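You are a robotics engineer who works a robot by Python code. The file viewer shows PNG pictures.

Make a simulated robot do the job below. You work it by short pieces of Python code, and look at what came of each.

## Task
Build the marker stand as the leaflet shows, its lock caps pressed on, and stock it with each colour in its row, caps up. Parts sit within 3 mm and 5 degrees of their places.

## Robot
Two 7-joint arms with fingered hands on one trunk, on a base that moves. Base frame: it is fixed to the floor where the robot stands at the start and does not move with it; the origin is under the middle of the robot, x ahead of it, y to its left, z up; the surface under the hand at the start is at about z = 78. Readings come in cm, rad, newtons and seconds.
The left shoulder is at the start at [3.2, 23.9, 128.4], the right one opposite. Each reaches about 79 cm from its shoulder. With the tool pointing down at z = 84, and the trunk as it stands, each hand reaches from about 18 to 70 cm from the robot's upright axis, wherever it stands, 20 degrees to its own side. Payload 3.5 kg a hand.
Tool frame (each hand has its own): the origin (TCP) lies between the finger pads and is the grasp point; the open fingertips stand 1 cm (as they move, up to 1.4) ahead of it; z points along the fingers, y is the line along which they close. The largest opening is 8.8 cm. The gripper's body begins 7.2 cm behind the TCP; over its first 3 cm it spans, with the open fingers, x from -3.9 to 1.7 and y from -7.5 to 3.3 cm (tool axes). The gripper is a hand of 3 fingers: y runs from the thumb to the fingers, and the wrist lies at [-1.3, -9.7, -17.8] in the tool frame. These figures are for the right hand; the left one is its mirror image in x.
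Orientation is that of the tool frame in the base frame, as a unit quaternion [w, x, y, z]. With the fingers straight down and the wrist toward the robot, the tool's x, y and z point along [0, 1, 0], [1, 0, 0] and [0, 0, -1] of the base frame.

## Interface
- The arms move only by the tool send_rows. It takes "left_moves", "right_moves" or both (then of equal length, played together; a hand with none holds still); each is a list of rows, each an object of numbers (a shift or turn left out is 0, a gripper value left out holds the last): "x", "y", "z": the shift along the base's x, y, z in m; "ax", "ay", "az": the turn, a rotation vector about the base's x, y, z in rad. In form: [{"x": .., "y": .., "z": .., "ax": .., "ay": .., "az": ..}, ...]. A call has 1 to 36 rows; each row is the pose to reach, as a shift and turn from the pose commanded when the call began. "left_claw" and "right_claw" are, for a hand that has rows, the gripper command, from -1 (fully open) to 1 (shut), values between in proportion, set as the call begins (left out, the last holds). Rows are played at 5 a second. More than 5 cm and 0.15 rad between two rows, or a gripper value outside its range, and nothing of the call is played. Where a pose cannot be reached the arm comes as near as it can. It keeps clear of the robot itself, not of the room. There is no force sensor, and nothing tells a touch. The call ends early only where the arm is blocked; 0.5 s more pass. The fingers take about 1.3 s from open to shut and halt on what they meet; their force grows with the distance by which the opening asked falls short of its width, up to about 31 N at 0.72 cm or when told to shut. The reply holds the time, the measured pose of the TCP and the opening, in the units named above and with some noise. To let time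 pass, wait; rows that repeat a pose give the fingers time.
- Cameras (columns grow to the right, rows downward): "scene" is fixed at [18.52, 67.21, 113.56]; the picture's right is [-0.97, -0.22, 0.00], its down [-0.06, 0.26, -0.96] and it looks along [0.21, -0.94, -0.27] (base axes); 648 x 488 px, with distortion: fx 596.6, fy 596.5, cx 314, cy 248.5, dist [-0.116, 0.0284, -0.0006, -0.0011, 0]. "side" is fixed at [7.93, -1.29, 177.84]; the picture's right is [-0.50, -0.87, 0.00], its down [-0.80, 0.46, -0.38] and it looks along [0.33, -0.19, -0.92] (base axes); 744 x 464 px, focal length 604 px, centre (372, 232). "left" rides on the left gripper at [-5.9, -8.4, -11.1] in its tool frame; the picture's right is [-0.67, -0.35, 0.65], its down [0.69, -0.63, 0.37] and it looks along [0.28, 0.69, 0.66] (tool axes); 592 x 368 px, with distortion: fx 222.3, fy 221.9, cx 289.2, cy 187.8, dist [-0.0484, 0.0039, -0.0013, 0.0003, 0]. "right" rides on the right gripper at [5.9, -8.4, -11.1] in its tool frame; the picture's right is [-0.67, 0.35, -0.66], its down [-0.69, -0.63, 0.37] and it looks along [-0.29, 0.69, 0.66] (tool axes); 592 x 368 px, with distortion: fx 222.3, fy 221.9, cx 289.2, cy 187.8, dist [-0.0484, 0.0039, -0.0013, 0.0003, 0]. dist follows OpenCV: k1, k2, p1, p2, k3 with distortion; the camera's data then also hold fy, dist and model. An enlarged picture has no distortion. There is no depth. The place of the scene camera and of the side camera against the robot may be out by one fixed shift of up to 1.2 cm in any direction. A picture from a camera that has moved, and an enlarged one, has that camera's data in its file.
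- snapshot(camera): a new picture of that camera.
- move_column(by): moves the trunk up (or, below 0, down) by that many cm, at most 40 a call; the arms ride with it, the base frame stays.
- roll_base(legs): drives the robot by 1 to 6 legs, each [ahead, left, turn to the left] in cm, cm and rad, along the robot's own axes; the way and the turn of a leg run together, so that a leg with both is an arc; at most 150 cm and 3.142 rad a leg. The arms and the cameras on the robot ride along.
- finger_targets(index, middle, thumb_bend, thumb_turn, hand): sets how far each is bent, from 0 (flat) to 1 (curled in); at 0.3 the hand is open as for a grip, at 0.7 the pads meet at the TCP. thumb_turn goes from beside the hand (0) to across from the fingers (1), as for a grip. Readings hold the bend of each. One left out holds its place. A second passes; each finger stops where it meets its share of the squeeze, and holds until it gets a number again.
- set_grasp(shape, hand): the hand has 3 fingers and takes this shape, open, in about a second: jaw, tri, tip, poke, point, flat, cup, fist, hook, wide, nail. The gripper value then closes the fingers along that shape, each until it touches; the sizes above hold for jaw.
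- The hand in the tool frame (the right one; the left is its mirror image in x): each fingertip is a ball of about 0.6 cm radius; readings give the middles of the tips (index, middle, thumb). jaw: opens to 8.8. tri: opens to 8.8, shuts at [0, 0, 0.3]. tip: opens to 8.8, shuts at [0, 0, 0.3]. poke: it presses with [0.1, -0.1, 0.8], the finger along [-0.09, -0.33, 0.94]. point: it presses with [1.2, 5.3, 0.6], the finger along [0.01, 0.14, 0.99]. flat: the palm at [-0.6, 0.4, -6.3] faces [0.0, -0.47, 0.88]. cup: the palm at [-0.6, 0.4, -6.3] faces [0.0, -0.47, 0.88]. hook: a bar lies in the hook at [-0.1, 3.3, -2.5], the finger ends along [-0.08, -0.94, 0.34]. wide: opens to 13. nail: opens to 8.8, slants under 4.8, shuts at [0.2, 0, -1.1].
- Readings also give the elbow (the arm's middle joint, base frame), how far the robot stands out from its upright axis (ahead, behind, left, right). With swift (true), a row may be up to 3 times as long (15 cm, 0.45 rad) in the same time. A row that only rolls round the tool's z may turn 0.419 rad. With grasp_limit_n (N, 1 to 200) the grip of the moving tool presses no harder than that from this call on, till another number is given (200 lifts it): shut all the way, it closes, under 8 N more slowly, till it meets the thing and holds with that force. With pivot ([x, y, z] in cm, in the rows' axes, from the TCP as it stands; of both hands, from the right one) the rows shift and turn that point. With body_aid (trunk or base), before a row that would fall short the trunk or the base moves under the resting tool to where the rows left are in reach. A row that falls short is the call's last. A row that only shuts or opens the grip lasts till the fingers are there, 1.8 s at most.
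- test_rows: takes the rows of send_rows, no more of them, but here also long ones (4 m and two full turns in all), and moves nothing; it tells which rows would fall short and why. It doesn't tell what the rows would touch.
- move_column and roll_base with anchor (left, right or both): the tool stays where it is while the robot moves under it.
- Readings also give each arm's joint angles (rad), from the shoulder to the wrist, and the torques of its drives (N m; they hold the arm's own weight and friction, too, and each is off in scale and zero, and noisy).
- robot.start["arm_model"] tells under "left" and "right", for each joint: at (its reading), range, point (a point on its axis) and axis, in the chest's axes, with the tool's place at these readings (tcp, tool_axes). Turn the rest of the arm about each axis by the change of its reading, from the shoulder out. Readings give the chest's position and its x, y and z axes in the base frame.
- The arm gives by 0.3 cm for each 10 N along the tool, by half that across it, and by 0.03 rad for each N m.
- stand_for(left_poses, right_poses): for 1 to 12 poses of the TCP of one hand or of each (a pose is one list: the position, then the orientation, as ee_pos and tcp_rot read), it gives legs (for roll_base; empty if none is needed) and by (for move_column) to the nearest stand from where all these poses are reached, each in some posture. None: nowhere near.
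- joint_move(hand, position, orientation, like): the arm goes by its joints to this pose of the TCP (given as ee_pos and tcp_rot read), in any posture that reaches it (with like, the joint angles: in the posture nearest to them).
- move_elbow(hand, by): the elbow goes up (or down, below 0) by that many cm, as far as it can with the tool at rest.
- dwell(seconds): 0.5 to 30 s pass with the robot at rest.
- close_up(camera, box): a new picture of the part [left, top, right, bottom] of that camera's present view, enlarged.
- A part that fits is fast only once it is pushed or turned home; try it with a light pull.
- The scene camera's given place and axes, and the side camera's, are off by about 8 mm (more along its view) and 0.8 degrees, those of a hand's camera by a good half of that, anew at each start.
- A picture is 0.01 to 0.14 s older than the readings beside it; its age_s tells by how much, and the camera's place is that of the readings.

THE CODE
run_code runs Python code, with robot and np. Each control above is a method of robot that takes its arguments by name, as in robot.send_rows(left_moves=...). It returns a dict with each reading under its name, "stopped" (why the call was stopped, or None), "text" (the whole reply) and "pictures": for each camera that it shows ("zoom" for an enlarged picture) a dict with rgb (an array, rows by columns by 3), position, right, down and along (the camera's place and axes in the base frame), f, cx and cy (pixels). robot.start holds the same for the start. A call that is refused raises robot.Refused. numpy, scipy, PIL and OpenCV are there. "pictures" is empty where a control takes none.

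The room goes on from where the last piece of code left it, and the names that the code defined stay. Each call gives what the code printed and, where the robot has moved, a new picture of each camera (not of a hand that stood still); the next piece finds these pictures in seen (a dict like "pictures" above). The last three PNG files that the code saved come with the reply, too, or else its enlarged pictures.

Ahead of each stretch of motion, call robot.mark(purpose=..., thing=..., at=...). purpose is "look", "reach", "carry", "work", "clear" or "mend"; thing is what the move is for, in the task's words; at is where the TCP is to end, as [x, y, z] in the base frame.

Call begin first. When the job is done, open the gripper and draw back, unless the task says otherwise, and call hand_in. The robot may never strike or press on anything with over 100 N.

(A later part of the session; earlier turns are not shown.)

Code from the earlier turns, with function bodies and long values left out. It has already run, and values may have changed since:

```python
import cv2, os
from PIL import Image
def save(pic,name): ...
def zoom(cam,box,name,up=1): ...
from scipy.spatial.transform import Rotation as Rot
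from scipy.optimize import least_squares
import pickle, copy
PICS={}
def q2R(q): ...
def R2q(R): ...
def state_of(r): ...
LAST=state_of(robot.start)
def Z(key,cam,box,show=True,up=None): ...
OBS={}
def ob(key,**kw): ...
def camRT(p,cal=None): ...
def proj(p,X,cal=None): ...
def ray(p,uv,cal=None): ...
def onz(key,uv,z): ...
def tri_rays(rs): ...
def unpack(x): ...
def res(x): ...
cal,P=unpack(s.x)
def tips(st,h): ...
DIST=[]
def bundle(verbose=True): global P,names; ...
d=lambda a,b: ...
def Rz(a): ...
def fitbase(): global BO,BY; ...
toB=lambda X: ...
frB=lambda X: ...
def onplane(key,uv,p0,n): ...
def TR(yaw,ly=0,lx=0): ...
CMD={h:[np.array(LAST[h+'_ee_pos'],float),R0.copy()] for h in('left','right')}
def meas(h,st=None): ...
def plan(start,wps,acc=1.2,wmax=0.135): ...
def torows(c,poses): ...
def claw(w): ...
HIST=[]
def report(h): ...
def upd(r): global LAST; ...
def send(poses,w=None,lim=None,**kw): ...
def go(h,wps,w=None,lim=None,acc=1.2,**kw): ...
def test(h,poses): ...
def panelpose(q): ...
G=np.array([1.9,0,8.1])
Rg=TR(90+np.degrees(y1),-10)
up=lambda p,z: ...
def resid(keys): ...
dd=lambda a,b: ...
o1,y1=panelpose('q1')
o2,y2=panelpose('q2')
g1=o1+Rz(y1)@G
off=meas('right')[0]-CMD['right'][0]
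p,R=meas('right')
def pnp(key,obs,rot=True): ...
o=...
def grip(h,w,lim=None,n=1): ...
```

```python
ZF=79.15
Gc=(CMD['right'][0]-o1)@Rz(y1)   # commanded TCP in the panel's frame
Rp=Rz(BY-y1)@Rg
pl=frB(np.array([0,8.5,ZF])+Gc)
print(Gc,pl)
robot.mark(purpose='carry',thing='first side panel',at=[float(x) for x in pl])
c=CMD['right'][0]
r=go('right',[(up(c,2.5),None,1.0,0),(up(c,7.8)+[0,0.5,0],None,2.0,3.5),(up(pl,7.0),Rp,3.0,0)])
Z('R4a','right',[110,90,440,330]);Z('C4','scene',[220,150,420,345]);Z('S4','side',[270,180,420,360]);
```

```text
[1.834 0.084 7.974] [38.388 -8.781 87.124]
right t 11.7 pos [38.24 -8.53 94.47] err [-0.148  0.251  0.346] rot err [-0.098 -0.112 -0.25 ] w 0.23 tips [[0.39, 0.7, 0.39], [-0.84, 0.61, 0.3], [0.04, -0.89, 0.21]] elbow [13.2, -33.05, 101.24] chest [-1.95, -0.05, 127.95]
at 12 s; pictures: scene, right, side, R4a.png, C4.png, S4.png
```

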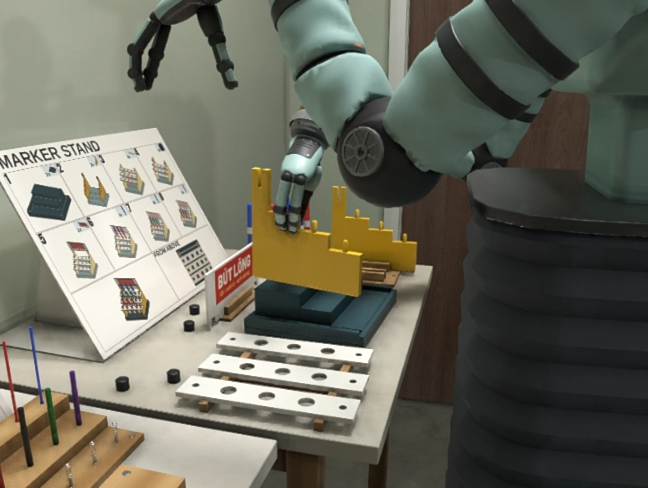

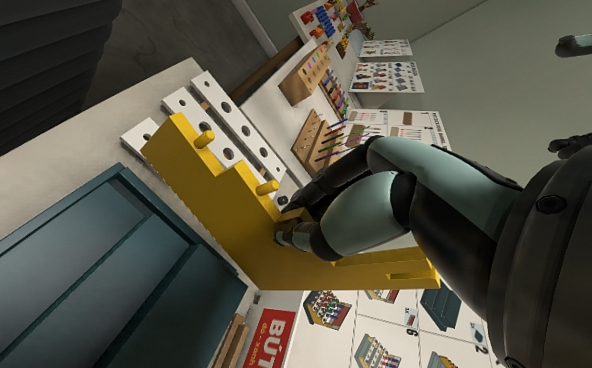

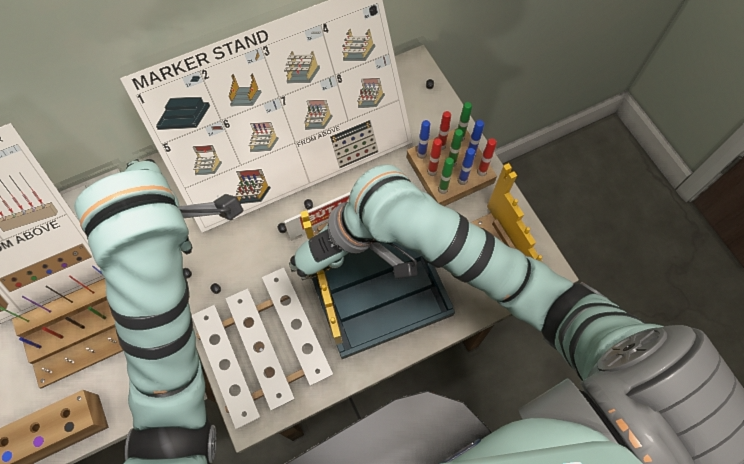

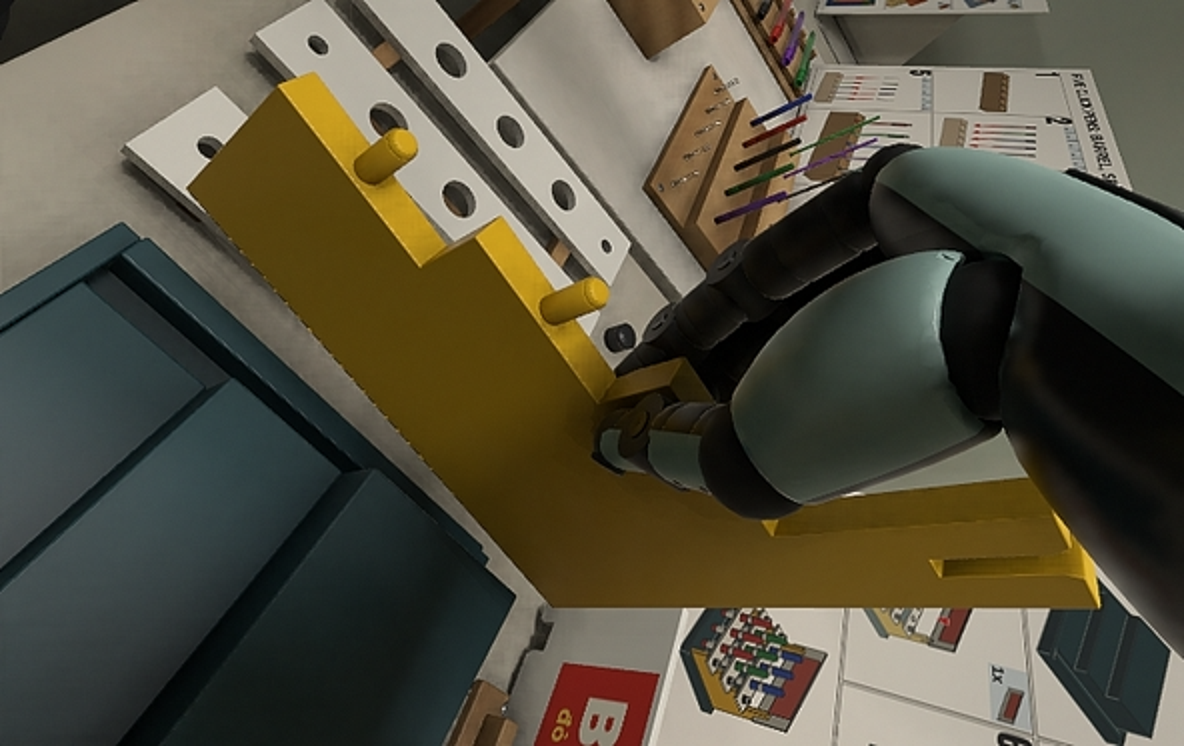

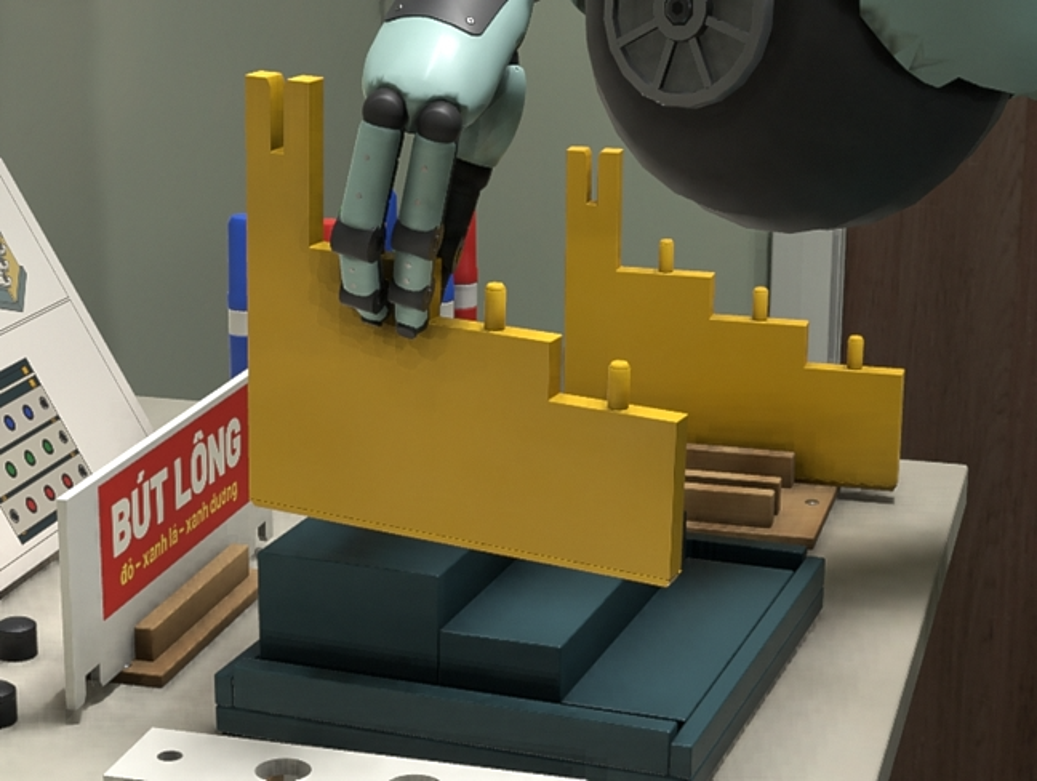

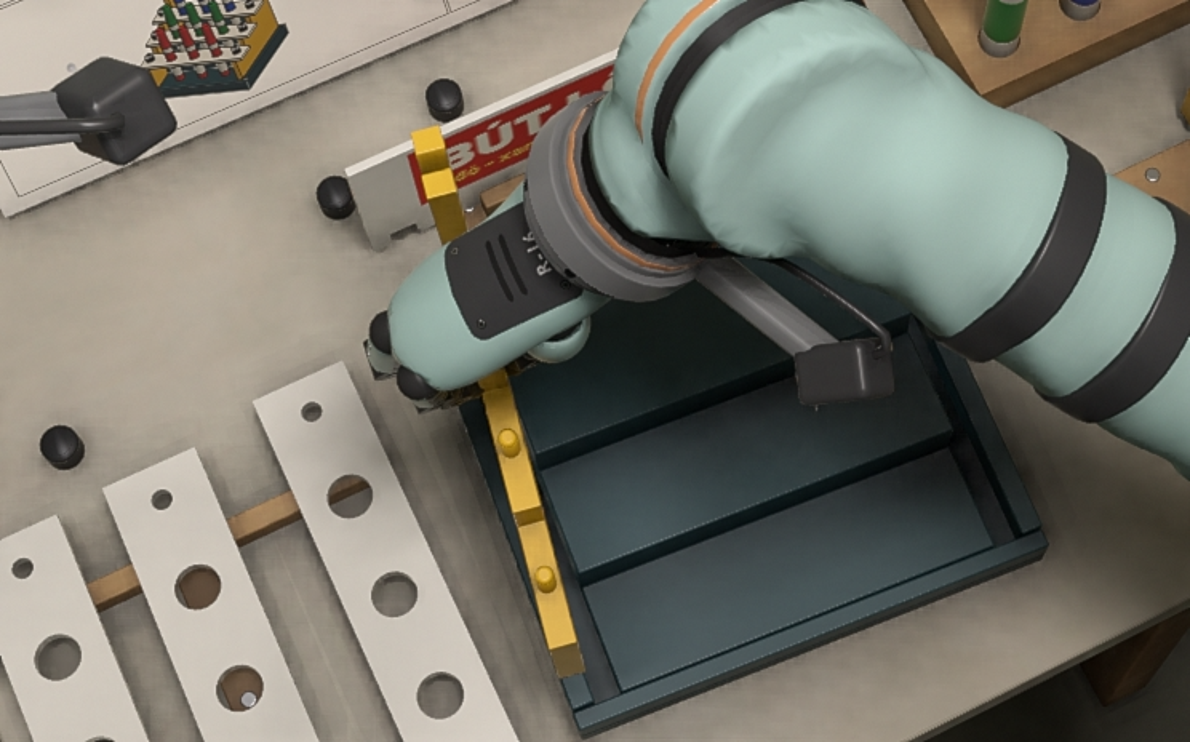

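```python
src=r'''
from scipy.ndimage import map_coordinates, gaussian_filter
class M:
    def __init__(s): s.segs=[];s.boxes=[];s.circ=[];s.cyls=[]
    def box(s,lo,hi,edges=True,bottom=True):
        s.boxes.append((np.array(lo,float),np.array(hi,float)))
        if edges:
            c=[(lo[0],lo[1]),(hi[0],lo[1]),(hi[0],hi[1]),(lo[0],hi[1])]
            for i in range(4):
                a,b=c[i],c[(i+1)%4]
                s.segs.append(((*a,hi[2]),(*b,hi[2])));s.segs.append(((*a,lo[2]),(*a,hi[2])))
                if bottom: s.segs.append(((*a,lo[2]),(*b,lo[2])))
    def done(s,step=0.2):
        X=[];T=[]
        for a,b in s.segs:
            a=np.array(a,float);b=np.array(b,float);L=np.linalg.norm(b-a);n=max(1,int(L/step)-1)
            for t in (np.arange(n)+1)/(n+1): X.append(a+(b-a)*t);T.append((b-a)/L)
        for c,r in s.circ:
            for a in np.linspace(0,2*np.pi,max(16,int(2*np.pi*r/step*2)),endpoint=False):
                X.append(np.array(c)+r*np.array([np.cos(a),np.sin(a),0]));T.append([-np.sin(a),np.cos(a),0])
        s.X=np.array(X).reshape(-1,3);s.T=np.array(T).reshape(-1,3);return s
    def samples(s,cl):
        X=[s.X];T=[s.T]
        for (x,y,r0,z0,r1,z1) in s.cyls:
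            d=np.array([cl[0]-x,cl[1]-y]);D=np.linalg.norm(d);a0=np.arctan2(d[1],d[0])
            for sg in(-1,1):
                a=a0+sg*np.arccos(min(1,r0/D));t=np.linspace(0.08,0.92,max(6,int((z1-z0)/0.12)));r=r0+(r1-r0)*t
                X.append(np.stack([x+r*np.cos(a),y+r*np.sin(a),z0+(z1-z0)*t],1));T.append(np.tile([0,0,1.],(len(t),1)))
        return np.concatenate(X),np.concatenate(T)
def segdist(A,B,a,b):
    # distance between segments A->B[i] and a->b
    u=B-A;v=b-a;w=A-a;uu=(u*u).sum(1);uv=u@v;vv=v@v+1e-9;uw=u@w;vw=v@w
    s=np.clip((uv*vw-vv*uw)/(uu*vv-uv*uv+1e-9),0,1);t=np.clip((uv*s+vw)/vv,0,1);s=np.clip((uv*t-uw)/uu,0,1)
    return np.linalg.norm(A+u*s[:,None]-a-v*t[:,None],axis=1)
def handcaps(st,h,own=False):
    p,R=meas(h,st);sg=1 if h=='right' else -1;tp=np.array(st[h+'_fingertips']);C=[]
    for i,mx in((0,0.9),(1,-1.3)):
        pip=np.array([(tp[i][0]+mx*sg)/2,2.6+0.6*tp[i][1],-3.7]);mcp=np.array([mx*sg,1.6,-7.2]);dip=(tp[i]+pip)/2+[0,0.3,0.2]
        C+=[(tp[i],dip,0.78),(dip,pip,0.95),(pip,mcp,1.05)]
    tm=np.array([0,-2.3+0.35*tp[2][1],-4.4])
    C+=[(tp[2],(tp[2]+tm)/2+[0,-0.2,0.1],0.8),((tp[2]+tm)/2+[0,-0.2,0.1],tm,1.0),(tm,np.array([0,-3.6,-8.5]),1.45),(np.array([-0.4*sg,0.3,-8.3]),np.array([-1*sg,-5,-12.]),2.6)]
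    if not own: C+=[(np.array([-1.2*sg,-6.5,-13.5]),np.array([-1.3*sg,-9.7,-17.8]),4.8),(np.array([6*sg,-8.8,-11.6]),np.array([1*sg,-8,-15.]),2.0)]
    C=[(p+R@a,p+R@b,r) for a,b,r in C]
    if not own: C+=[(p+R@np.array([-1.3*sg,-9.7,-17.8]),np.array(st[h+'_elbow']),5.8),(np.array(st[h+'_elbow']),np.array([3,-24.*sg,st['chest position'][2]]),6.5)]
    return C
def visible(Xw,c,st,cam,eps=0.04):
    vis=np.ones(len(Xw),bool)
    for n,(m,R,t) in OBJ.items():
        A=(c-t)@R;B=(Xw-t)@R;D=B-A;D=np.where(np.abs(D)<1e-9,1e-9,D)
        for lo,hi in m.boxes:
            t0=(lo+eps-A)/D;t1=(hi-eps-A)/D;a=np.minimum(t0,t1).max(1);b=np.maximum(t0,t1).min(1)
            vis&=~((a<b)&(a<1)&(b>0))
        for (x,y,r0,z0,r1,z1) in m.cyls:
            r=min(r0,r1)-eps;ex=A[:2]-[x,y];qa=(D[:,:2]**2).sum(1);qb=D[:,:2]@ex;disc=qb*qb-qa*(ex@ex-r*r);sq=np.sqrt(np.maximum(disc,0))
            ta=(z0+eps-A[2])/D[:,2];tb=(z1-eps-A[2])/D[:,2];a=np.maximum((-qb-sq)/qa,np.minimum(ta,tb));b=np.minimum((-qb+sq)/qa,np.maximum(ta,tb))
            vis&=~((disc>0)&(a<b)&(a<1)&(b>0))
    for h in('left','right'):
        for a,b,r in handcaps(st,h,own=(cam==h)): vis&=segdist(c,Xw,a,b)>r
    return vis
CO={}
def ckey(p): return (p['cam'],)+tuple(p['position'])
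def cam2(p,x=None):
    R,t=camRT(p);x=CO.get(ckey(p),np.zeros(6)) if x is None else x
    return Rot.from_rotvec(x[3:]).as_matrix()@R,t+x[:3]
def pj(p,Rt,X):
    Y=(X-Rt[1])@Rt[0];return np.stack([p['f']*Y[:,0]/Y[:,2]+p['cx'],p['f']*Y[:,1]/Y[:,2]+p['cy']],1),Y[:,2]
def prep(p):
    if 'g' not in p: p['g']=[gaussian_filter(np.sqrt(p['rgb'][...,c].astype(float)+8)*20,0.7) for c in range(3)]
    return p['g']
def vsamples(p,n):
    m,R,t=OBJ[n];Rt=cam2(p);Xl,Tl=m.samples((Rt[1]-t)@R);Xw=Xl@R.T+t
    uv,z=pj(p,Rt,Xw);H,W=p['rgb'].shape[:2]
    ok=(z>2)&(uv[:,0]>4)&(uv[:,0]<W-4)&(uv[:,1]>4)&(uv[:,1]<H-4);Xl,Tl,Xw,uv,z=Xl[ok],Tl[ok],Xw[ok],uv[ok],z[ok]
    if len(Xl)==0: return Xl,uv,uv,z
    ok=visible(Xw,Rt[1],p['state'],p['cam']);Xl,Tl,Xw,uv,z=Xl[ok],Tl[ok],Xw[ok],uv[ok],z[ok]
    tg=pj(p,Rt,Xw+0.01*Tl@R.T)[0]-uv;tg/=np.linalg.norm(tg,axis=1)[:,None]+1e-12
    return Xl,uv,tg,z
def match(p,n,wcm):
    Xl,uv,tg,z=vsamples(p,n)
    if len(Xl)==0: return None
    nr=np.stack([-tg[:,1],tg[:,0]],1);sc=p['f']/np.median(z);Wd=max(2.0,wcm*sc);s=np.arange(-np.ceil(Wd)-1,np.ceil(Wd)+1.01,0.5);g=prep(p);prof=0
    for o in(-1.5,0,1.5):
        Q=uv[:,None]+nr[:,None]*s[None,:,None]+o*tg[:,None]
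        prof=prof+np.stack([map_coordinates(c,[Q[...,1]-0.5,Q[...,0]-0.5],order=1,mode='nearest') for c in g],-1)/3
    gr=np.linalg.norm(prof[:,2:]-prof[:,:-2],axis=2);s=s[1:-1]
    pk=np.zeros_like(gr,bool);pk[:,1:-1]=(gr[:,1:-1]>=gr[:,2:])&(gr[:,1:-1]>=gr[:,:-2])
    scv=np.where(pk,np.sqrt(gr)*np.exp(-0.5*(s/Wd)**2),0);i=np.clip(scv.argmax(1),1,len(s)-2);k=np.arange(len(i))
    a,b,c=gr[k,i-1],gr[k,i],gr[k,i+1];d=s[i]+0.5*np.clip(0.5*(a-c)/(a-2*b+c-1e-9),-1,1)
    ok=(b>3.5)&pk[k,i];w=np.sqrt(np.minimum(1,b/15))
    return Xl[ok],(uv+nr*d[:,None])[ok],nr[ok],w[ok],sc
def fit(keys,free,ref=(),ws=(0.5,0.3,0.2,0.12,0.08,0.06),camfree=True,prior=None,quiet=False):
    "free: objects to fit; ref: fixed objects that pin the cameras; prior {name:(6 sigmas)}"
    ck=list({ckey(PICS[k]) for k in keys}) if camfree else [];nf=len(free)
    start={n:(OBJ[n][1].copy(),OBJ[n][2].copy()) for n in free};cum={n:np.zeros(6) for n in free}
    for wcm in ws:
      for it in range(2):
        ms=[(k,n,match(PICS[k],n,wcm)) for k in keys for n in list(free)+list(ref)];ms=[m for m in ms if m[2] is not None and len(m[2][0])>3]
        def res(x,parts=False):
            r=[];cs={}
            for k,n,(Xl,q,nr,w,sc) in ms:
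                p=PICS[k]
                if k not in cs: cs[k]=cam2(p,x[6*(nf+ck.index(ckey(p))):][:6] if camfree else None)
                m,R,t=OBJ[n]
                if n in free: d=x[6*free.index(n):][:6];R=Rot.from_rotvec(d[3:]).as_matrix()@start[n][0];t=start[n][1]+d[:3]
                e=((pj(p,cs[k],Xl@R.T+t)[0]-q)*nr).sum(1);s0=max(0.5,0.22*wcm*sc)
                if parts: r.append((k,n,len(e),round(float(np.mean(np.abs(e)<1)),2)));continue
                r.append(w*np.sign(e)*np.sqrt(np.log1p((e/s0)**2))*0.5)
            if parts: return r
            for i,n in enumerate(free): r.append(x[6*i:6*i+6]/np.array((prior or {}).get(n,[2,2,2,.2,.2,.2])))
            for i,c in enumerate(ck): r.append(x[6*(nf+i):][:6]/np.array([.1]*3+[.002]*3 if c[0] in('left','right') else [.01]*3+[.0003]*3))
            return np.concatenate(r)
        x0=np.concatenate([cum[n] for n in free]+[CO.get(c,np.zeros(6)) for c in ck])
        x=least_squares(res,x0,max_nfev=8,x_scale=np.tile([1,1,1,.1,.1,.1],nf+len(ck))).x
        for i,n in enumerate(free):
            cum[n]=x[6*i:6*i+6].copy();OBJ[n]=[OBJ[n][0],Rot.from_rotvec(cum[n][3:]).as_matrix()@start[n][0],start[n][1]+cum[n][:3]]
        for i,c in enumerate(ck): CO[c]=x[6*(nf+i):][:6].copy()
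    if not quiet:
        print('inliers',[a for a in res(x,True) if a[1] in free or a[3]<0.5])
        for c in ck:
            if c[0] in('left','right') or np.abs(CO[c][3:]).max()>0.0005: print(' cam',c[0],CO[c][:3],np.degrees(CO[c][3:]))
        for n in free: show(n)
def show(n):
    m,R,t=OBJ[n];print(n,'in stand frame',toB(t),'rotvec deg',np.degrees(Rot.from_matrix(Rz(BY).T@R).as_rotvec()))
def overlay(keys,objs,name='ov.png',up=1.0,crop=None):
    ims=[]
    for k in keys:
        p=PICS[k];im=cv2.resize(p['rgb'],None,fx=up,fy=up,interpolation=cv2.INTER_CUBIC)
        for j,n in enumerate(objs):
            for u,v in vsamples(p,n)[1]*up: cv2.circle(im,(int((u-.5)*16),int((v-.5)*16)),12,[(255,0,0),(0,255,0),(255,0,255),(0,200,255)][j%4],-1,cv2.LINE_AA,4)
        ims.append(im)
    H=max(i.shape[0] for i in ims);Image.fromarray(np.concatenate([np.pad(i,((0,H-i.shape[0]),(0,0),(0,0))) for i in ims],1)).save(name)
def Zat(key,cam,X,mag,show=False,up=None):
    "close-up centred on a point"
    b=BASEPIC[cam] if cam in('side','scene') else robot.snapshot(camera=cam)['pictures'][cam]
    b=dict(b);b['cam']=cam;R,t=camRT(b);Y=(np.asarray(X)-t)@R;xy=Y[:2]/Y[2]
    if 'dist' in b: r2=xy@xy;xy=xy*(1+b['dist'][0]*r2+b['dist'][1]*r2*r2)
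    u,v=b['f']*xy+[b['cx'],b['cy']];H,W=b['rgb'].shape[:2];w,h=W/mag/2,H/mag/2
    u=np.clip(u,w,W-w);v=np.clip(v,h,H-h)
    return Z(key,cam,[u-w,v-h,u+w,v+h],show,up)
'''
open('trk.py','w').write(src);exec(src)
BASEPIC=robot.start['pictures']
for n in ['q1TBl','q1TFl','q1Sb','q1Sf','q1Arl','q1Afl','q1Afr','q1Bfl','q1Cfl','q1Cfr','p1a','p1b','p1c']: print(n,(P[n]-o1)@Rz(y1))
nrm=Rz(y1)[:,1]
for k,uv in[('Cp2',(712,680)),('Cp2',(702,695)),('Cp1',(431,520)),('Cp1',(482,520))]: print((onplane(k,uv,o1+0.5*nrm,nrm)-o1)@Rz(y1))
for n in['tFL','tFR','mFL','mFR','rBL','rBR','loF','roF']: print(n,toB(P[n]))
print('plate top',toB(onplane('Cb1',(502,724),P['rFL'],Rz(BY)[:,1])), 'bottom',toB(onplane('Cb1',(841,288),P['rFR'],Rz(BY)[:,0])))
n_=np.array([0,0,1.]);zs=P['s1a'][2]
print('small hole',np.linalg.norm(onz('Cs1',(284,289),zs)-onz('Cs1',(364,282),zs)),'big',np.linalg.norm(onz('Cs1',(573,344),zs)-onz('Cs1',(748,329),zs)))
ns=Rz(np.radians(-3.1))[:,1];print('shelf',onplane('Cs1',(113,355),P['s1FL'],ns),onplane('Cs1',(116,403),P['s1FL'],ns),dd('s1FL','s1FR'),dd('s3NL','s3NR'),dd('s3FL','s3NL'))
```

```text
q1TBl [ 8.009  0.475 15.318]
q1TFl [ 5.516  0.485 15.36 ]
q1Sb [ 7.024  0.492 12.838]
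q1Sf [ 6.539  0.456 12.838]
q1Arl [5.522 0.472 9.729]
q1Afl [1.025 0.485 9.73 ]
q1Afr [ 1.021 -0.457  9.749]
q1Bfl [-3.495  0.457  7.725]
q1Cfl [-7.997  0.464  5.717]
q1Cfr [-7.997 -0.464  5.724]
p1a [ 3.231  0.096 11.262]
p1b [-1.234  0.011  9.19 ]
p1c [-5.76   0.019  7.233]
[-8.043  0.5    0.347]
[-7.909  0.5    0.101]
[ 3.488  0.5   10.605]
[ 2.805  0.5   10.651]
tFL [ 1.051  7.919 84.358]
tFR [ 1.074 -7.88  84.376]
mFL [-3.459  7.899 82.312]
mFR [-3.461 -7.901 82.393]
rBL [ 8.775 10.003 80.361]
rBR [ 8.791 -9.996 80.246]
loF [-8.001  9.935 80.71 ]
roF [-8.019 -9.974 80.812]
plate top [-8.808  9.945 79.168] bottom [-8.771 -9.95  78.096]
small hole 0.86385333070962 big 1.8783517747843363
shelf [46.444 12.297 79.722] [46.444 12.297 79.145] 4.034796857983416 3.986511646135743 20.001232448360675
at 12 s; pictures: none, as the robot has not moved
```

```python
src2=r'''
def mkpanel():
    m=M();h=0.49
    prof=[(-8,.25),(-8,5.62),(-3.5,5.62),(-3.5,7.62),(1,7.62),(1,9.63),(5.5,9.63),(5.5,15.24),(6.35,15.24),(6.53,14.95),(6.53,12.74),(7.02,12.74),(7.02,14.95),(7.2,15.24),(8,15.24),(8,.25)]
    for i in range(len(prof)-1):
        a,b=prof[i],prof[i+1]
        for s in(-h,h): m.segs.append(((a[0],s,a[1]),(b[0],s,b[1])))
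        if i not in(0,8,9,12,13): m.segs.append(((a[0],-h,a[1]),(a[0],h,a[1])))
    for u0,u1,z in[(-8,-3.5,5.62),(-3.6,1,7.62),(0.9,5.5,9.63),(5.4,8,12.74),(5.5,6.53,15.24),(7.02,8,15.24)]: m.box((max(u0,-8) if z<6 else u0+ (0.1 if z<13 else 0),-h,0),(8 if z<13 else u1,h,z),edges=False)
    for u,z in[(-5.75,5.62),(-1.25,7.62),(3.25,9.63)]: m.cyls.append((u,0,.335,z,.335,z+1.3))
    return m.done()
def mkbase():
    m=M()
    m.box((-8.8,-9.98,78.1),(8.8,9.98,79.15),edges=False)
    for lo,hi in[((-8.8,-9.98,79.15),(-8.1,9.98,80.34)),((8.1,-9.98,79.15),(8.8,9.98,80.34)),((-8,9.11,79.15),(8,9.98,80.77)),((-8,-9.98,79.15),(8,-9.11,80.77)),((-8,-7.92,79.15),(-3.48,7.92,80.35)),((-3.48,-7.92,79.15),(1.04,7.92,82.35)),((1.04,-7.92,79.15),(7.98,7.92,84.37))]: m.box(lo,hi,bottom=False)
    return m.done(0.3)
def mkshelf():
    m=M();m.box((-2,-10,0),(2,10,.6))
    for v in(-8.5,8.5): m.circ.append(((0,v,.6),.43))
    for v in(-4.5,0,4.5): m.circ.append(((0,v,.6),.94))
    return m.done(0.25)
'''
open('mods.py','w').write(src2);exec(src2)
mP,mB,mS=mkpanel(),mkbase(),mkshelf()
OBJ={'base':[mB,Rz(BY),BO.copy()],'P2':[mP,Rz(y2),up(o2,0.08)]}
for s_ in('s1','s2','s3'):
    d_=P[s_+'a']-P[s_+'e'];OBJ[s_]=[mS,Rz(np.arctan2(d_[1],d_[0])-np.pi/2),np.mean([P[s_+c] for c in 'abcde'],0)-[0,0,.6]]
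OBJ['P1']=[mP,Rz(y1),up(o1,0.1)]
# initial pose of the held panel from a few picked corners
def ptfit(n,picks):
    m,R,t=OBJ[n]
    def f(x): return np.concatenate([(pj(PICS[k],cam2(PICS[k]),np.array([Xl])@(Rot.from_rotvec(x[3:]).as_matrix()@R).T+t+x[:3])[0][0]-np.array(uv)/PICS[k]['up']) for k,Xl,uv in picks])
    s=least_squares(f,np.zeros(6));OBJ[n]=[m,Rot.from_rotvec(s.x[3:]).as_matrix()@R,t+s.x[:3]];print('rms',np.std(s.fun));show(n)
ptfit('P1',[('C4',(8,.49,15.24),(246,74)),('C4',(-8,.49,5.62),(676,422)),('C4',(-3.5,.49,7.62),(550,342)),('C4',(8,.49,.25),(251,498)),('S4',(8,.49,15.24),(412,134)),('S4',(8,-.49,15.24),(438,126)),('S4',(-8,.49,5.62),(551,650)),('S4',(-8,-.49,5.62),(578,642)),('R4a',(-8,-.49,5.62),(280,86)),('R4a',(8,-.49,15.24),(1100,608))])
import time;t0=time.time()
fit(['R4a','C4','S4'],['P1'],['base','s1','s2','s3'],ws=(0.2,0.12,0.08,0.06));print(time.time()-t0)
overlay(['R4a','C4'],['P1','base','s2','s3'],up=1.3)
```

```text
rms 1.0988212985710288
P1 in stand frame [-0.021  8.796 86.179] rotvec deg [-1.208 -1.548 -6.122]
inliers [('R4a', 'P1', 267, 0.98), ('C4', 'P1', 382, 0.98), ('S4', 'P1', 334, 0.95)]
 cam right [ 0.115 -0.046 -0.17 ] [0.136 0.113 0.08 ]
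P1 in stand frame [-0.002  8.815 86.117] rotvec deg [-0.917 -1.38  -5.862]
5.5685882568359375
at 12 s; pictures: ov.png
```

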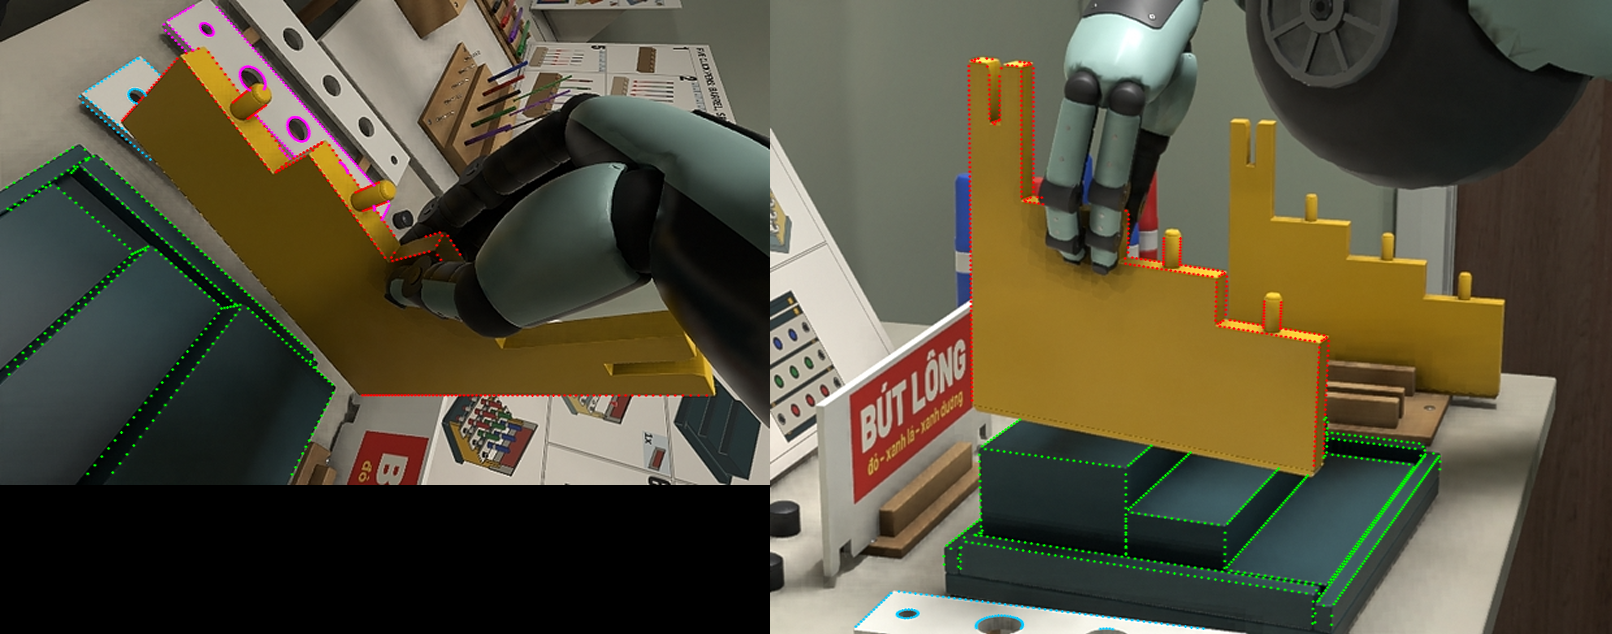

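```python
def want(h,n,posB,rv=(0,0,0)):
    "commanded tool pose that puts held object n at posB (stand frame), upright"
    m,R,t=OBJ[n];Rd=Rz(BY)@Rot.from_rotvec(np.radians(rv)).as_matrix();D=Rd@R.T
    return frB(posB)+D@(CMD[h][0]-t),D@CMD[h][1]
def carry(h,n,wps,**kw):
    c0=copy.deepcopy(CMD[h]);r=go(h,wps,**kw);D=CMD[h][1]@c0[1].T
    OBJ[n]=[OBJ[n][0],D@OBJ[n][1],CMD[h][0]+D@(OBJ[n][2]-c0[0])];return r
a=want('right','P1',[0,8.68,84.9]);b=want('right','P1',[0,8.62,81.3])
r=carry('right','P1',[(a[0],a[1],0.6,0.3),(b[0],b[1],1.0)])
Z('R5a','right',[110,90,440,330],show=False);Z('C5','scene',[230,180,400,345],show=False);Z('S5','side',[280,200,400,360],show=False)
fit(['R5a','C5','S5'],['P1'],['base','s1','s2','s3'],ws=(0.4,0.2,0.12,0.08,0.06))
overlay(['R5a','C5'],['P1','base'],up=1.2)
```

```text
right t 13.4 pos [38.49 -8.8  89.47] err [-0.093  0.133  0.213] rot err [ 0.216  0.081 -0.13 ] w 0.23 tips [[0.39, 0.7, 0.39], [-0.84, 0.61, 0.3], [0.04, -0.89, 0.21]] elbow [12.11, -32.78, 100.83] chest [-1.93, -0.03, 127.9]
inliers [('R5a', 'P1', 257, 0.99), ('C5', 'P1', 383, 0.95), ('S5', 'P1', 324, 0.91)]
 cam side [ 0.001 -0.    -0.001] [ 0.003 -0.007 -0.03 ]
 cam right [ 0.021 -0.031 -0.207] [0.033 0.002 0.031]
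P1 in stand frame [ 0.015  8.494 81.331] rotvec deg [0.419 0.226 0.406]
at 13 s; pictures: scene, right, side, ov.png
```

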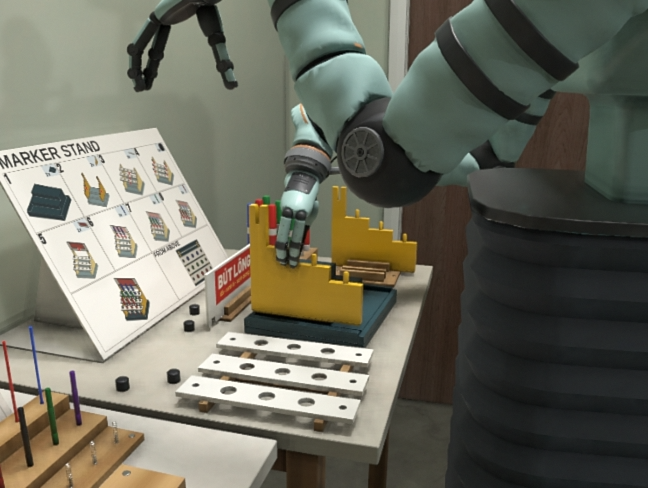

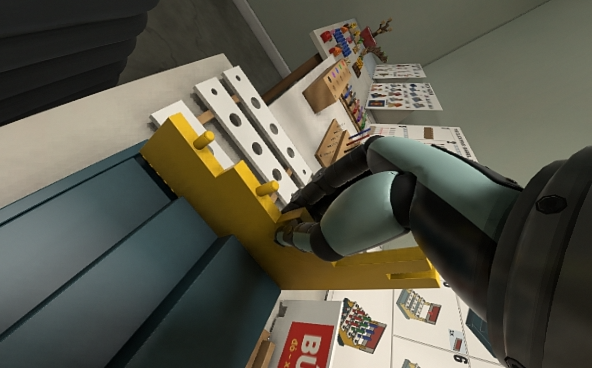

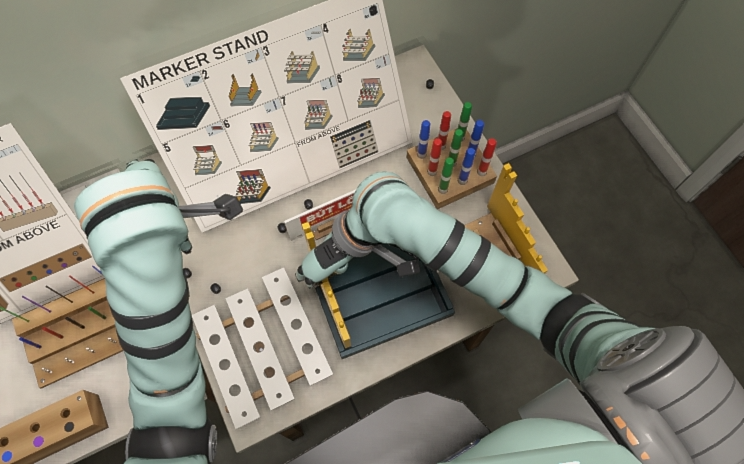

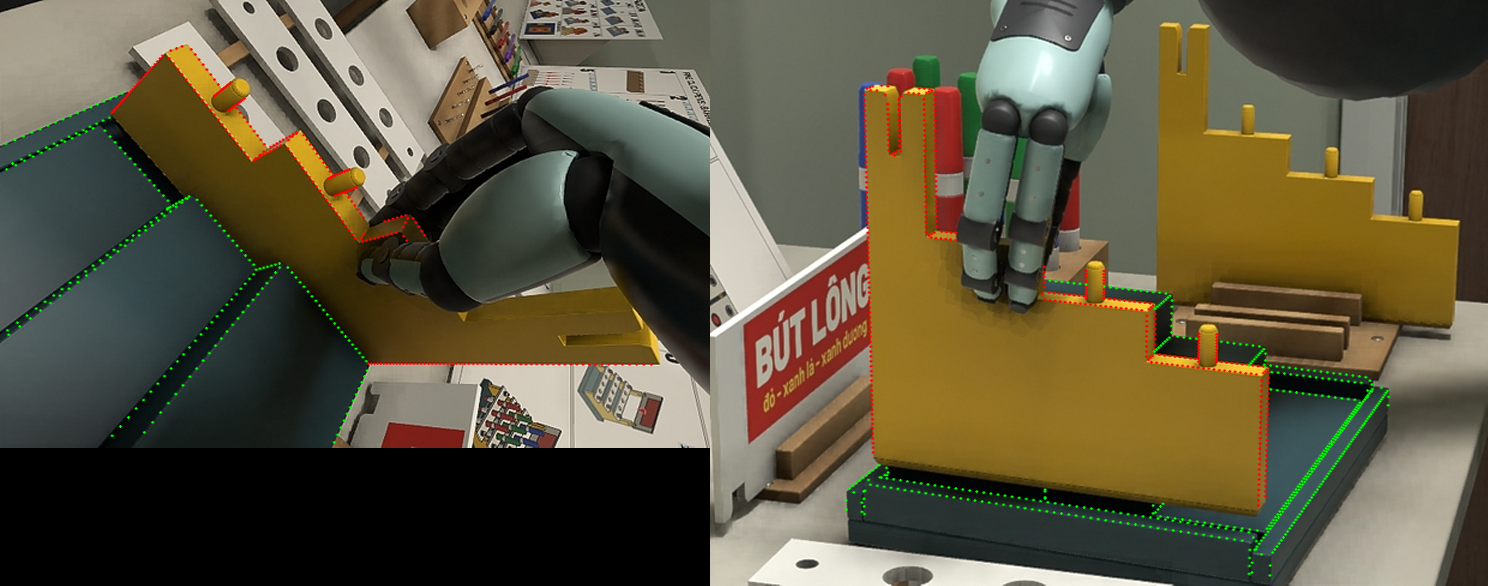

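```python
a=want('right','P1',[0,8.51,80.9]);b=want('right','P1',[0,8.51,78.8])
robot.mark(purpose='work',thing='first side panel',at=[float(x) for x in b[0]])
r=carry('right','P1',[(a[0],a[1],0.5,0.1),(b[0],b[1],0.5)])
print(LAST['right_joint torques'],HIST[-2]['right_joint torques'])
OBJ['P1'][2][2]=79.15
Z('R6a','right',[110,90,440,330],show=False);Z('C6','scene',[230,180,400,345],show=False);Z('S6','side',[280,200,400,360],show=False)
fit(['R6a','C6','S6'],['P1','base'],['s1','s2','s3'],ws=(0.3,0.2,0.12,0.08,0.06))
overlay(['R6a','C6'],['P1','base'],up=1.0)
```

```text
right t 15.1 pos [38.43 -8.62 87.34] err [-0.116  0.248  0.606] rot err [ 0.093 -0.085  0.117] w 0.24 tips [[0.39, 0.7, 0.39], [-1.02, 0.64, 0.32], [0.02, -0.97, 0.12]] elbow [11.86, -31.46, 100.0] chest [-1.98, 0.07, 128.01]
[5.85, 1.91, 2.29, 1.37, -0.65, -0.3, -0.21] [8.3, 0.98, 3.67, 4.69, 0.15, 0.4, -0.07]
inliers [('R6a', 'P1', 246, 0.99), ('R6a', 'base', 210, 0.77), ('C6', 'P1', 377, 0.94), ('C6', 'base', 490, 0.91), ('S6', 'P1', 303, 0.89), ('S6', 'base', 455, 0.8)]
 cam right [ 0.091 -0.094 -0.139] [0.052 0.054 0.024]
P1 in stand frame [ 0.063  8.488 79.247] rotvec deg [-0.724  0.051  0.17 ]
base in stand frame [ 0.117 -0.217  0.013] rotvec deg [-0.128 -0.057  0.146]
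at 15 s; pictures: scene, right, side, ov.png
```

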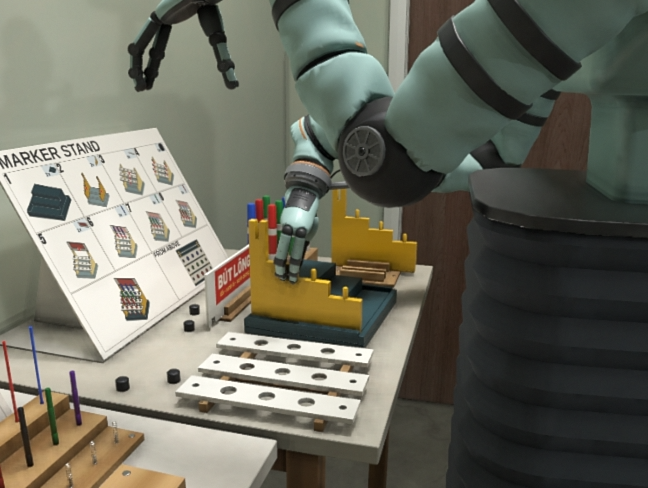

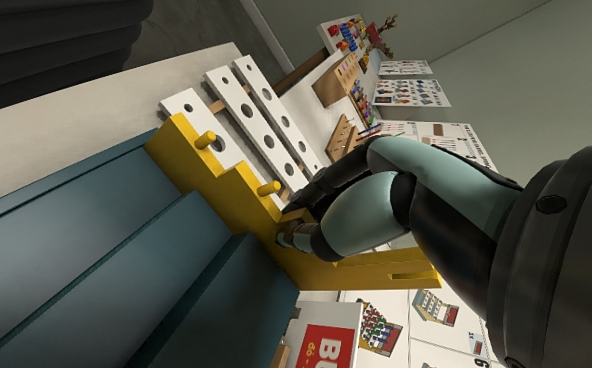

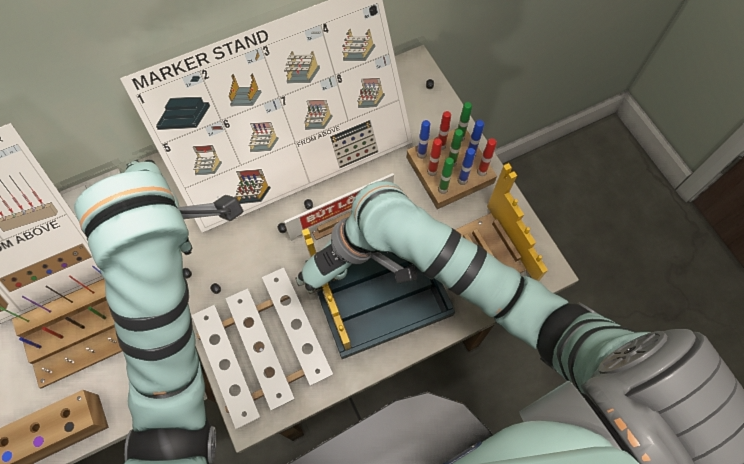

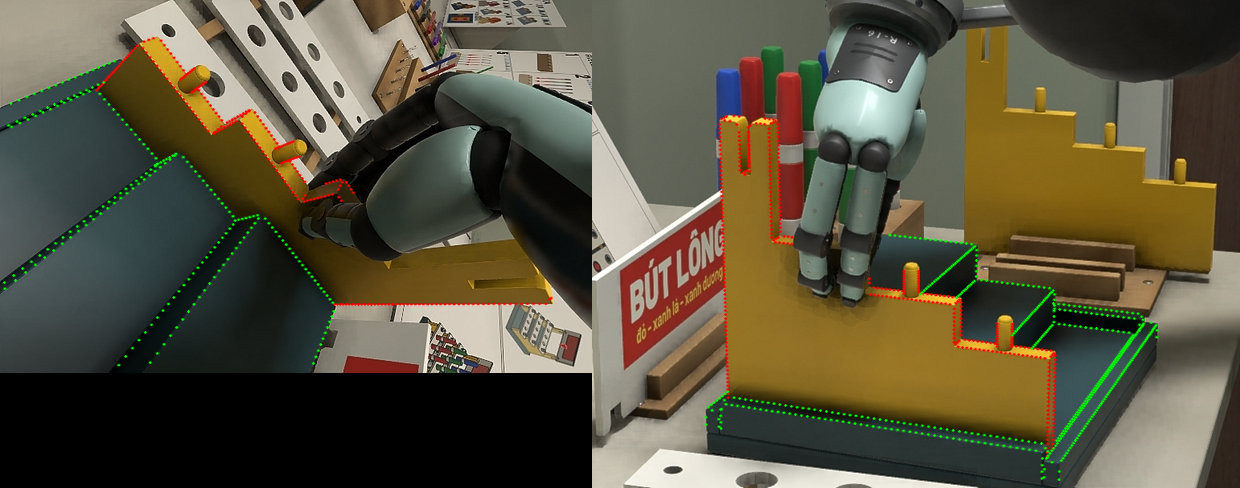

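```python
OBJ['base']=[mB,Rz(BY),BO.copy()]
robot.mark(purpose='clear',thing='first side panel',at=[float(x) for x in up(CMD['right'][0],7)])
c=CMD['right'][0].copy()
r=send({'right':[(up(c,0.2),CMD['right'][1]),(up(c,0.3),CMD['right'][1]),(up(c,0.35),CMD['right'][1])]},{'right':3.4})
Rg2=Rz(np.radians(5))@TR(90+np.degrees(y2),-10)
g2=o2+Rz(y2)@np.array([1.8,0.05,7.95])
robot.mark(purpose='reach',thing='second side panel',at=[float(x) for x in g2])
r=go('right',[(up(c,8.5),None,2.0,3.0),(up(g2,8.8),Rg2,3.5,3.5),(g2,Rg2,1.6)])
Z('R7a','right',[110,90,440,330],show=False);Z('C7','scene',[230,180,430,345],show=False);Z('S7','side',[280,200,400,360],show=False)
fit(['C7','S7'],['P1'],['base','s1','s2','s3'],ws=(0.3,0.2,0.12,0.08,0.06))
fit(['R7a'],[],['P2','base','P1'],ws=(0.3,0.2,0.12,0.08,0.06))
overlay(['R7a','C7'],['P1','base','P2'],up=1.0)
```

```text
right t 16.1 pos [38.47 -8.63 87.4 ] err [-0.076  0.238  0.316] rot err [-0.027  0.032  0.223] w 2.05 tips [[0.35, 1.61, 0.33], [-0.96, 1.54, 0.24], [0.04, -1.78, 0.3]] elbow [11.43, -31.73, 100.29] chest [-1.95, -0.05, 128.01]
right t 20.5 pos [ 32.86 -41.35  86.83] err [-0.082  0.221  0.26 ] rot err [ 0.288 -0.094  0.176] w 3.35 tips [[0.55, 2.29, 0.29], [-0.91, 2.34, 0.22], [-0.02, -2.35, 0.3]] elbow [3.3, -44.23, 105.21] chest [-1.88, -0.22, 128.08]
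inliers [('C7', 'P1', 451, 0.96), ('S7', 'P1', 461, 0.93)]
P1 in stand frame [ 0.038  8.517 79.235] rotvec deg [0.067 0.05  0.232]
inliers []
 cam right [ 0.089 -0.158 -0.026] [-0.035  0.101 -0.065]
at 21 s; pictures: scene, right, side, ov.png
```

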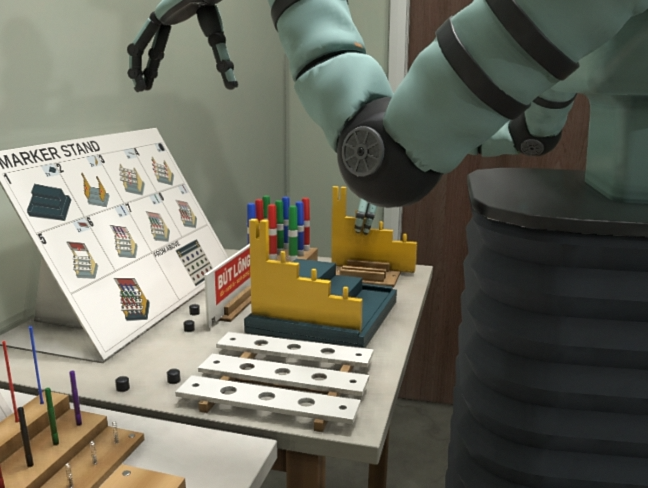

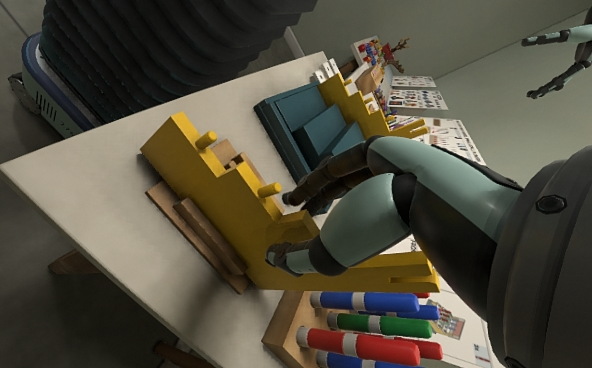

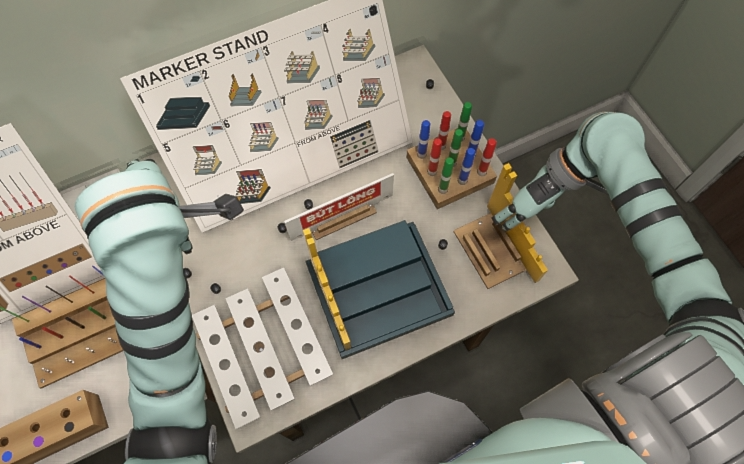

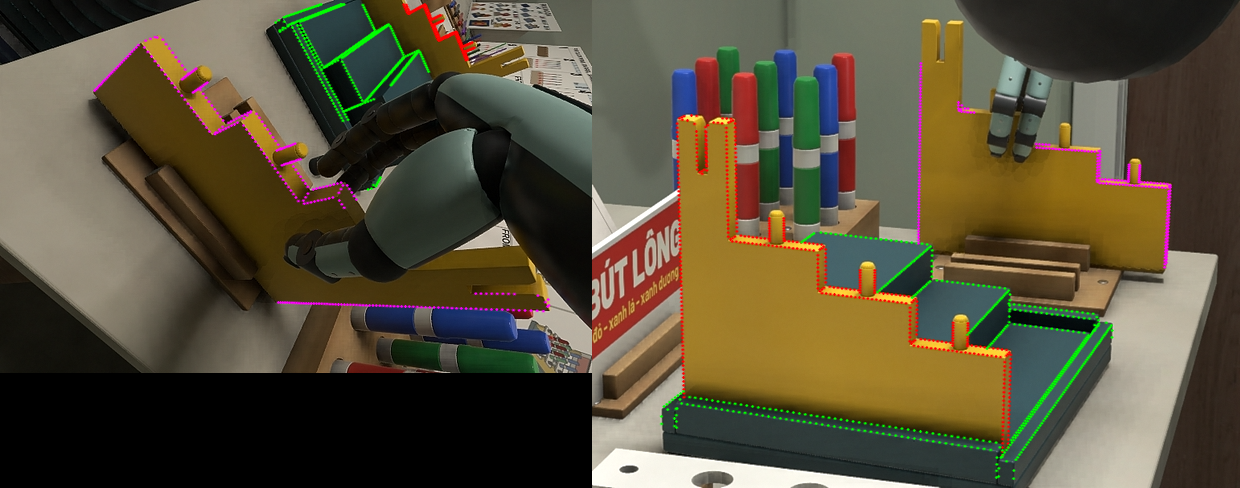

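```python
r=grip('right',0)
c=CMD['right'][0].copy()
a=want('right','P2',[0,-9.7,82.4])
robot.mark(purpose='carry',thing='second side panel',at=[float(x) for x in want('right','P2',[0,-8.51,79.2])[0]])
r=carry('right','P2',[(up(c,2.2),None,1.0,0),(up(c,4.6)+[0,0.5,0],None,1.8,2.0),(a[0],a[1],2.5,0)])
Z('R8a','right',[110,90,440,330],show=False);Z('C8','scene',[270,170,420,330],show=False);Z('S8','side',[390,180,500,330],show=False)
fit(['R8a','C8','S8'],['P2'],['base','P1'],ws=(0.7,0.5,0.3,0.2,0.12,0.08,0.06))
overlay(['R8a','C8','S8'],['P2','base'],up=0.9)
```

```text
right t 22.2 pos [ 32.89 -41.37  86.84] err [-0.052  0.201  0.27 ] rot err [ 0.298 -0.094  0.061] w 0.58 tips [[0.77, 0.76, 0.2], [-0.85, 0.7, 0.25], [0.12, -0.98, 0.17]] elbow [3.3, -44.23, 105.21] chest [-1.86, -0.24, 128.08]
right t 24.8 pos [ 35.72 -26.67  90.61] err [-0.104  0.163  0.34 ] rot err [ 0.029 -0.099 -0.009] w 0.43 tips [[0.45, 0.68, 0.23], [-0.85, 0.7, 0.25], [0.01, -0.87, 0.21]] elbow [5.31, -40.46, 102.97] chest [-1.86, -0.17, 128.05]
inliers [('R8a', 'P2', 261, 0.99), ('C8', 'P2', 375, 0.98), ('S8', 'P2', 364, 0.99)]
 cam right [-0.02  -0.135 -0.138] [0.012 0.125 0.055]
P2 in stand frame [ 0.233 -9.948 82.436] rotvec deg [-2.16  -1.531  0.846]
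at 25 s; pictures: scene, right, side, ov.png
```

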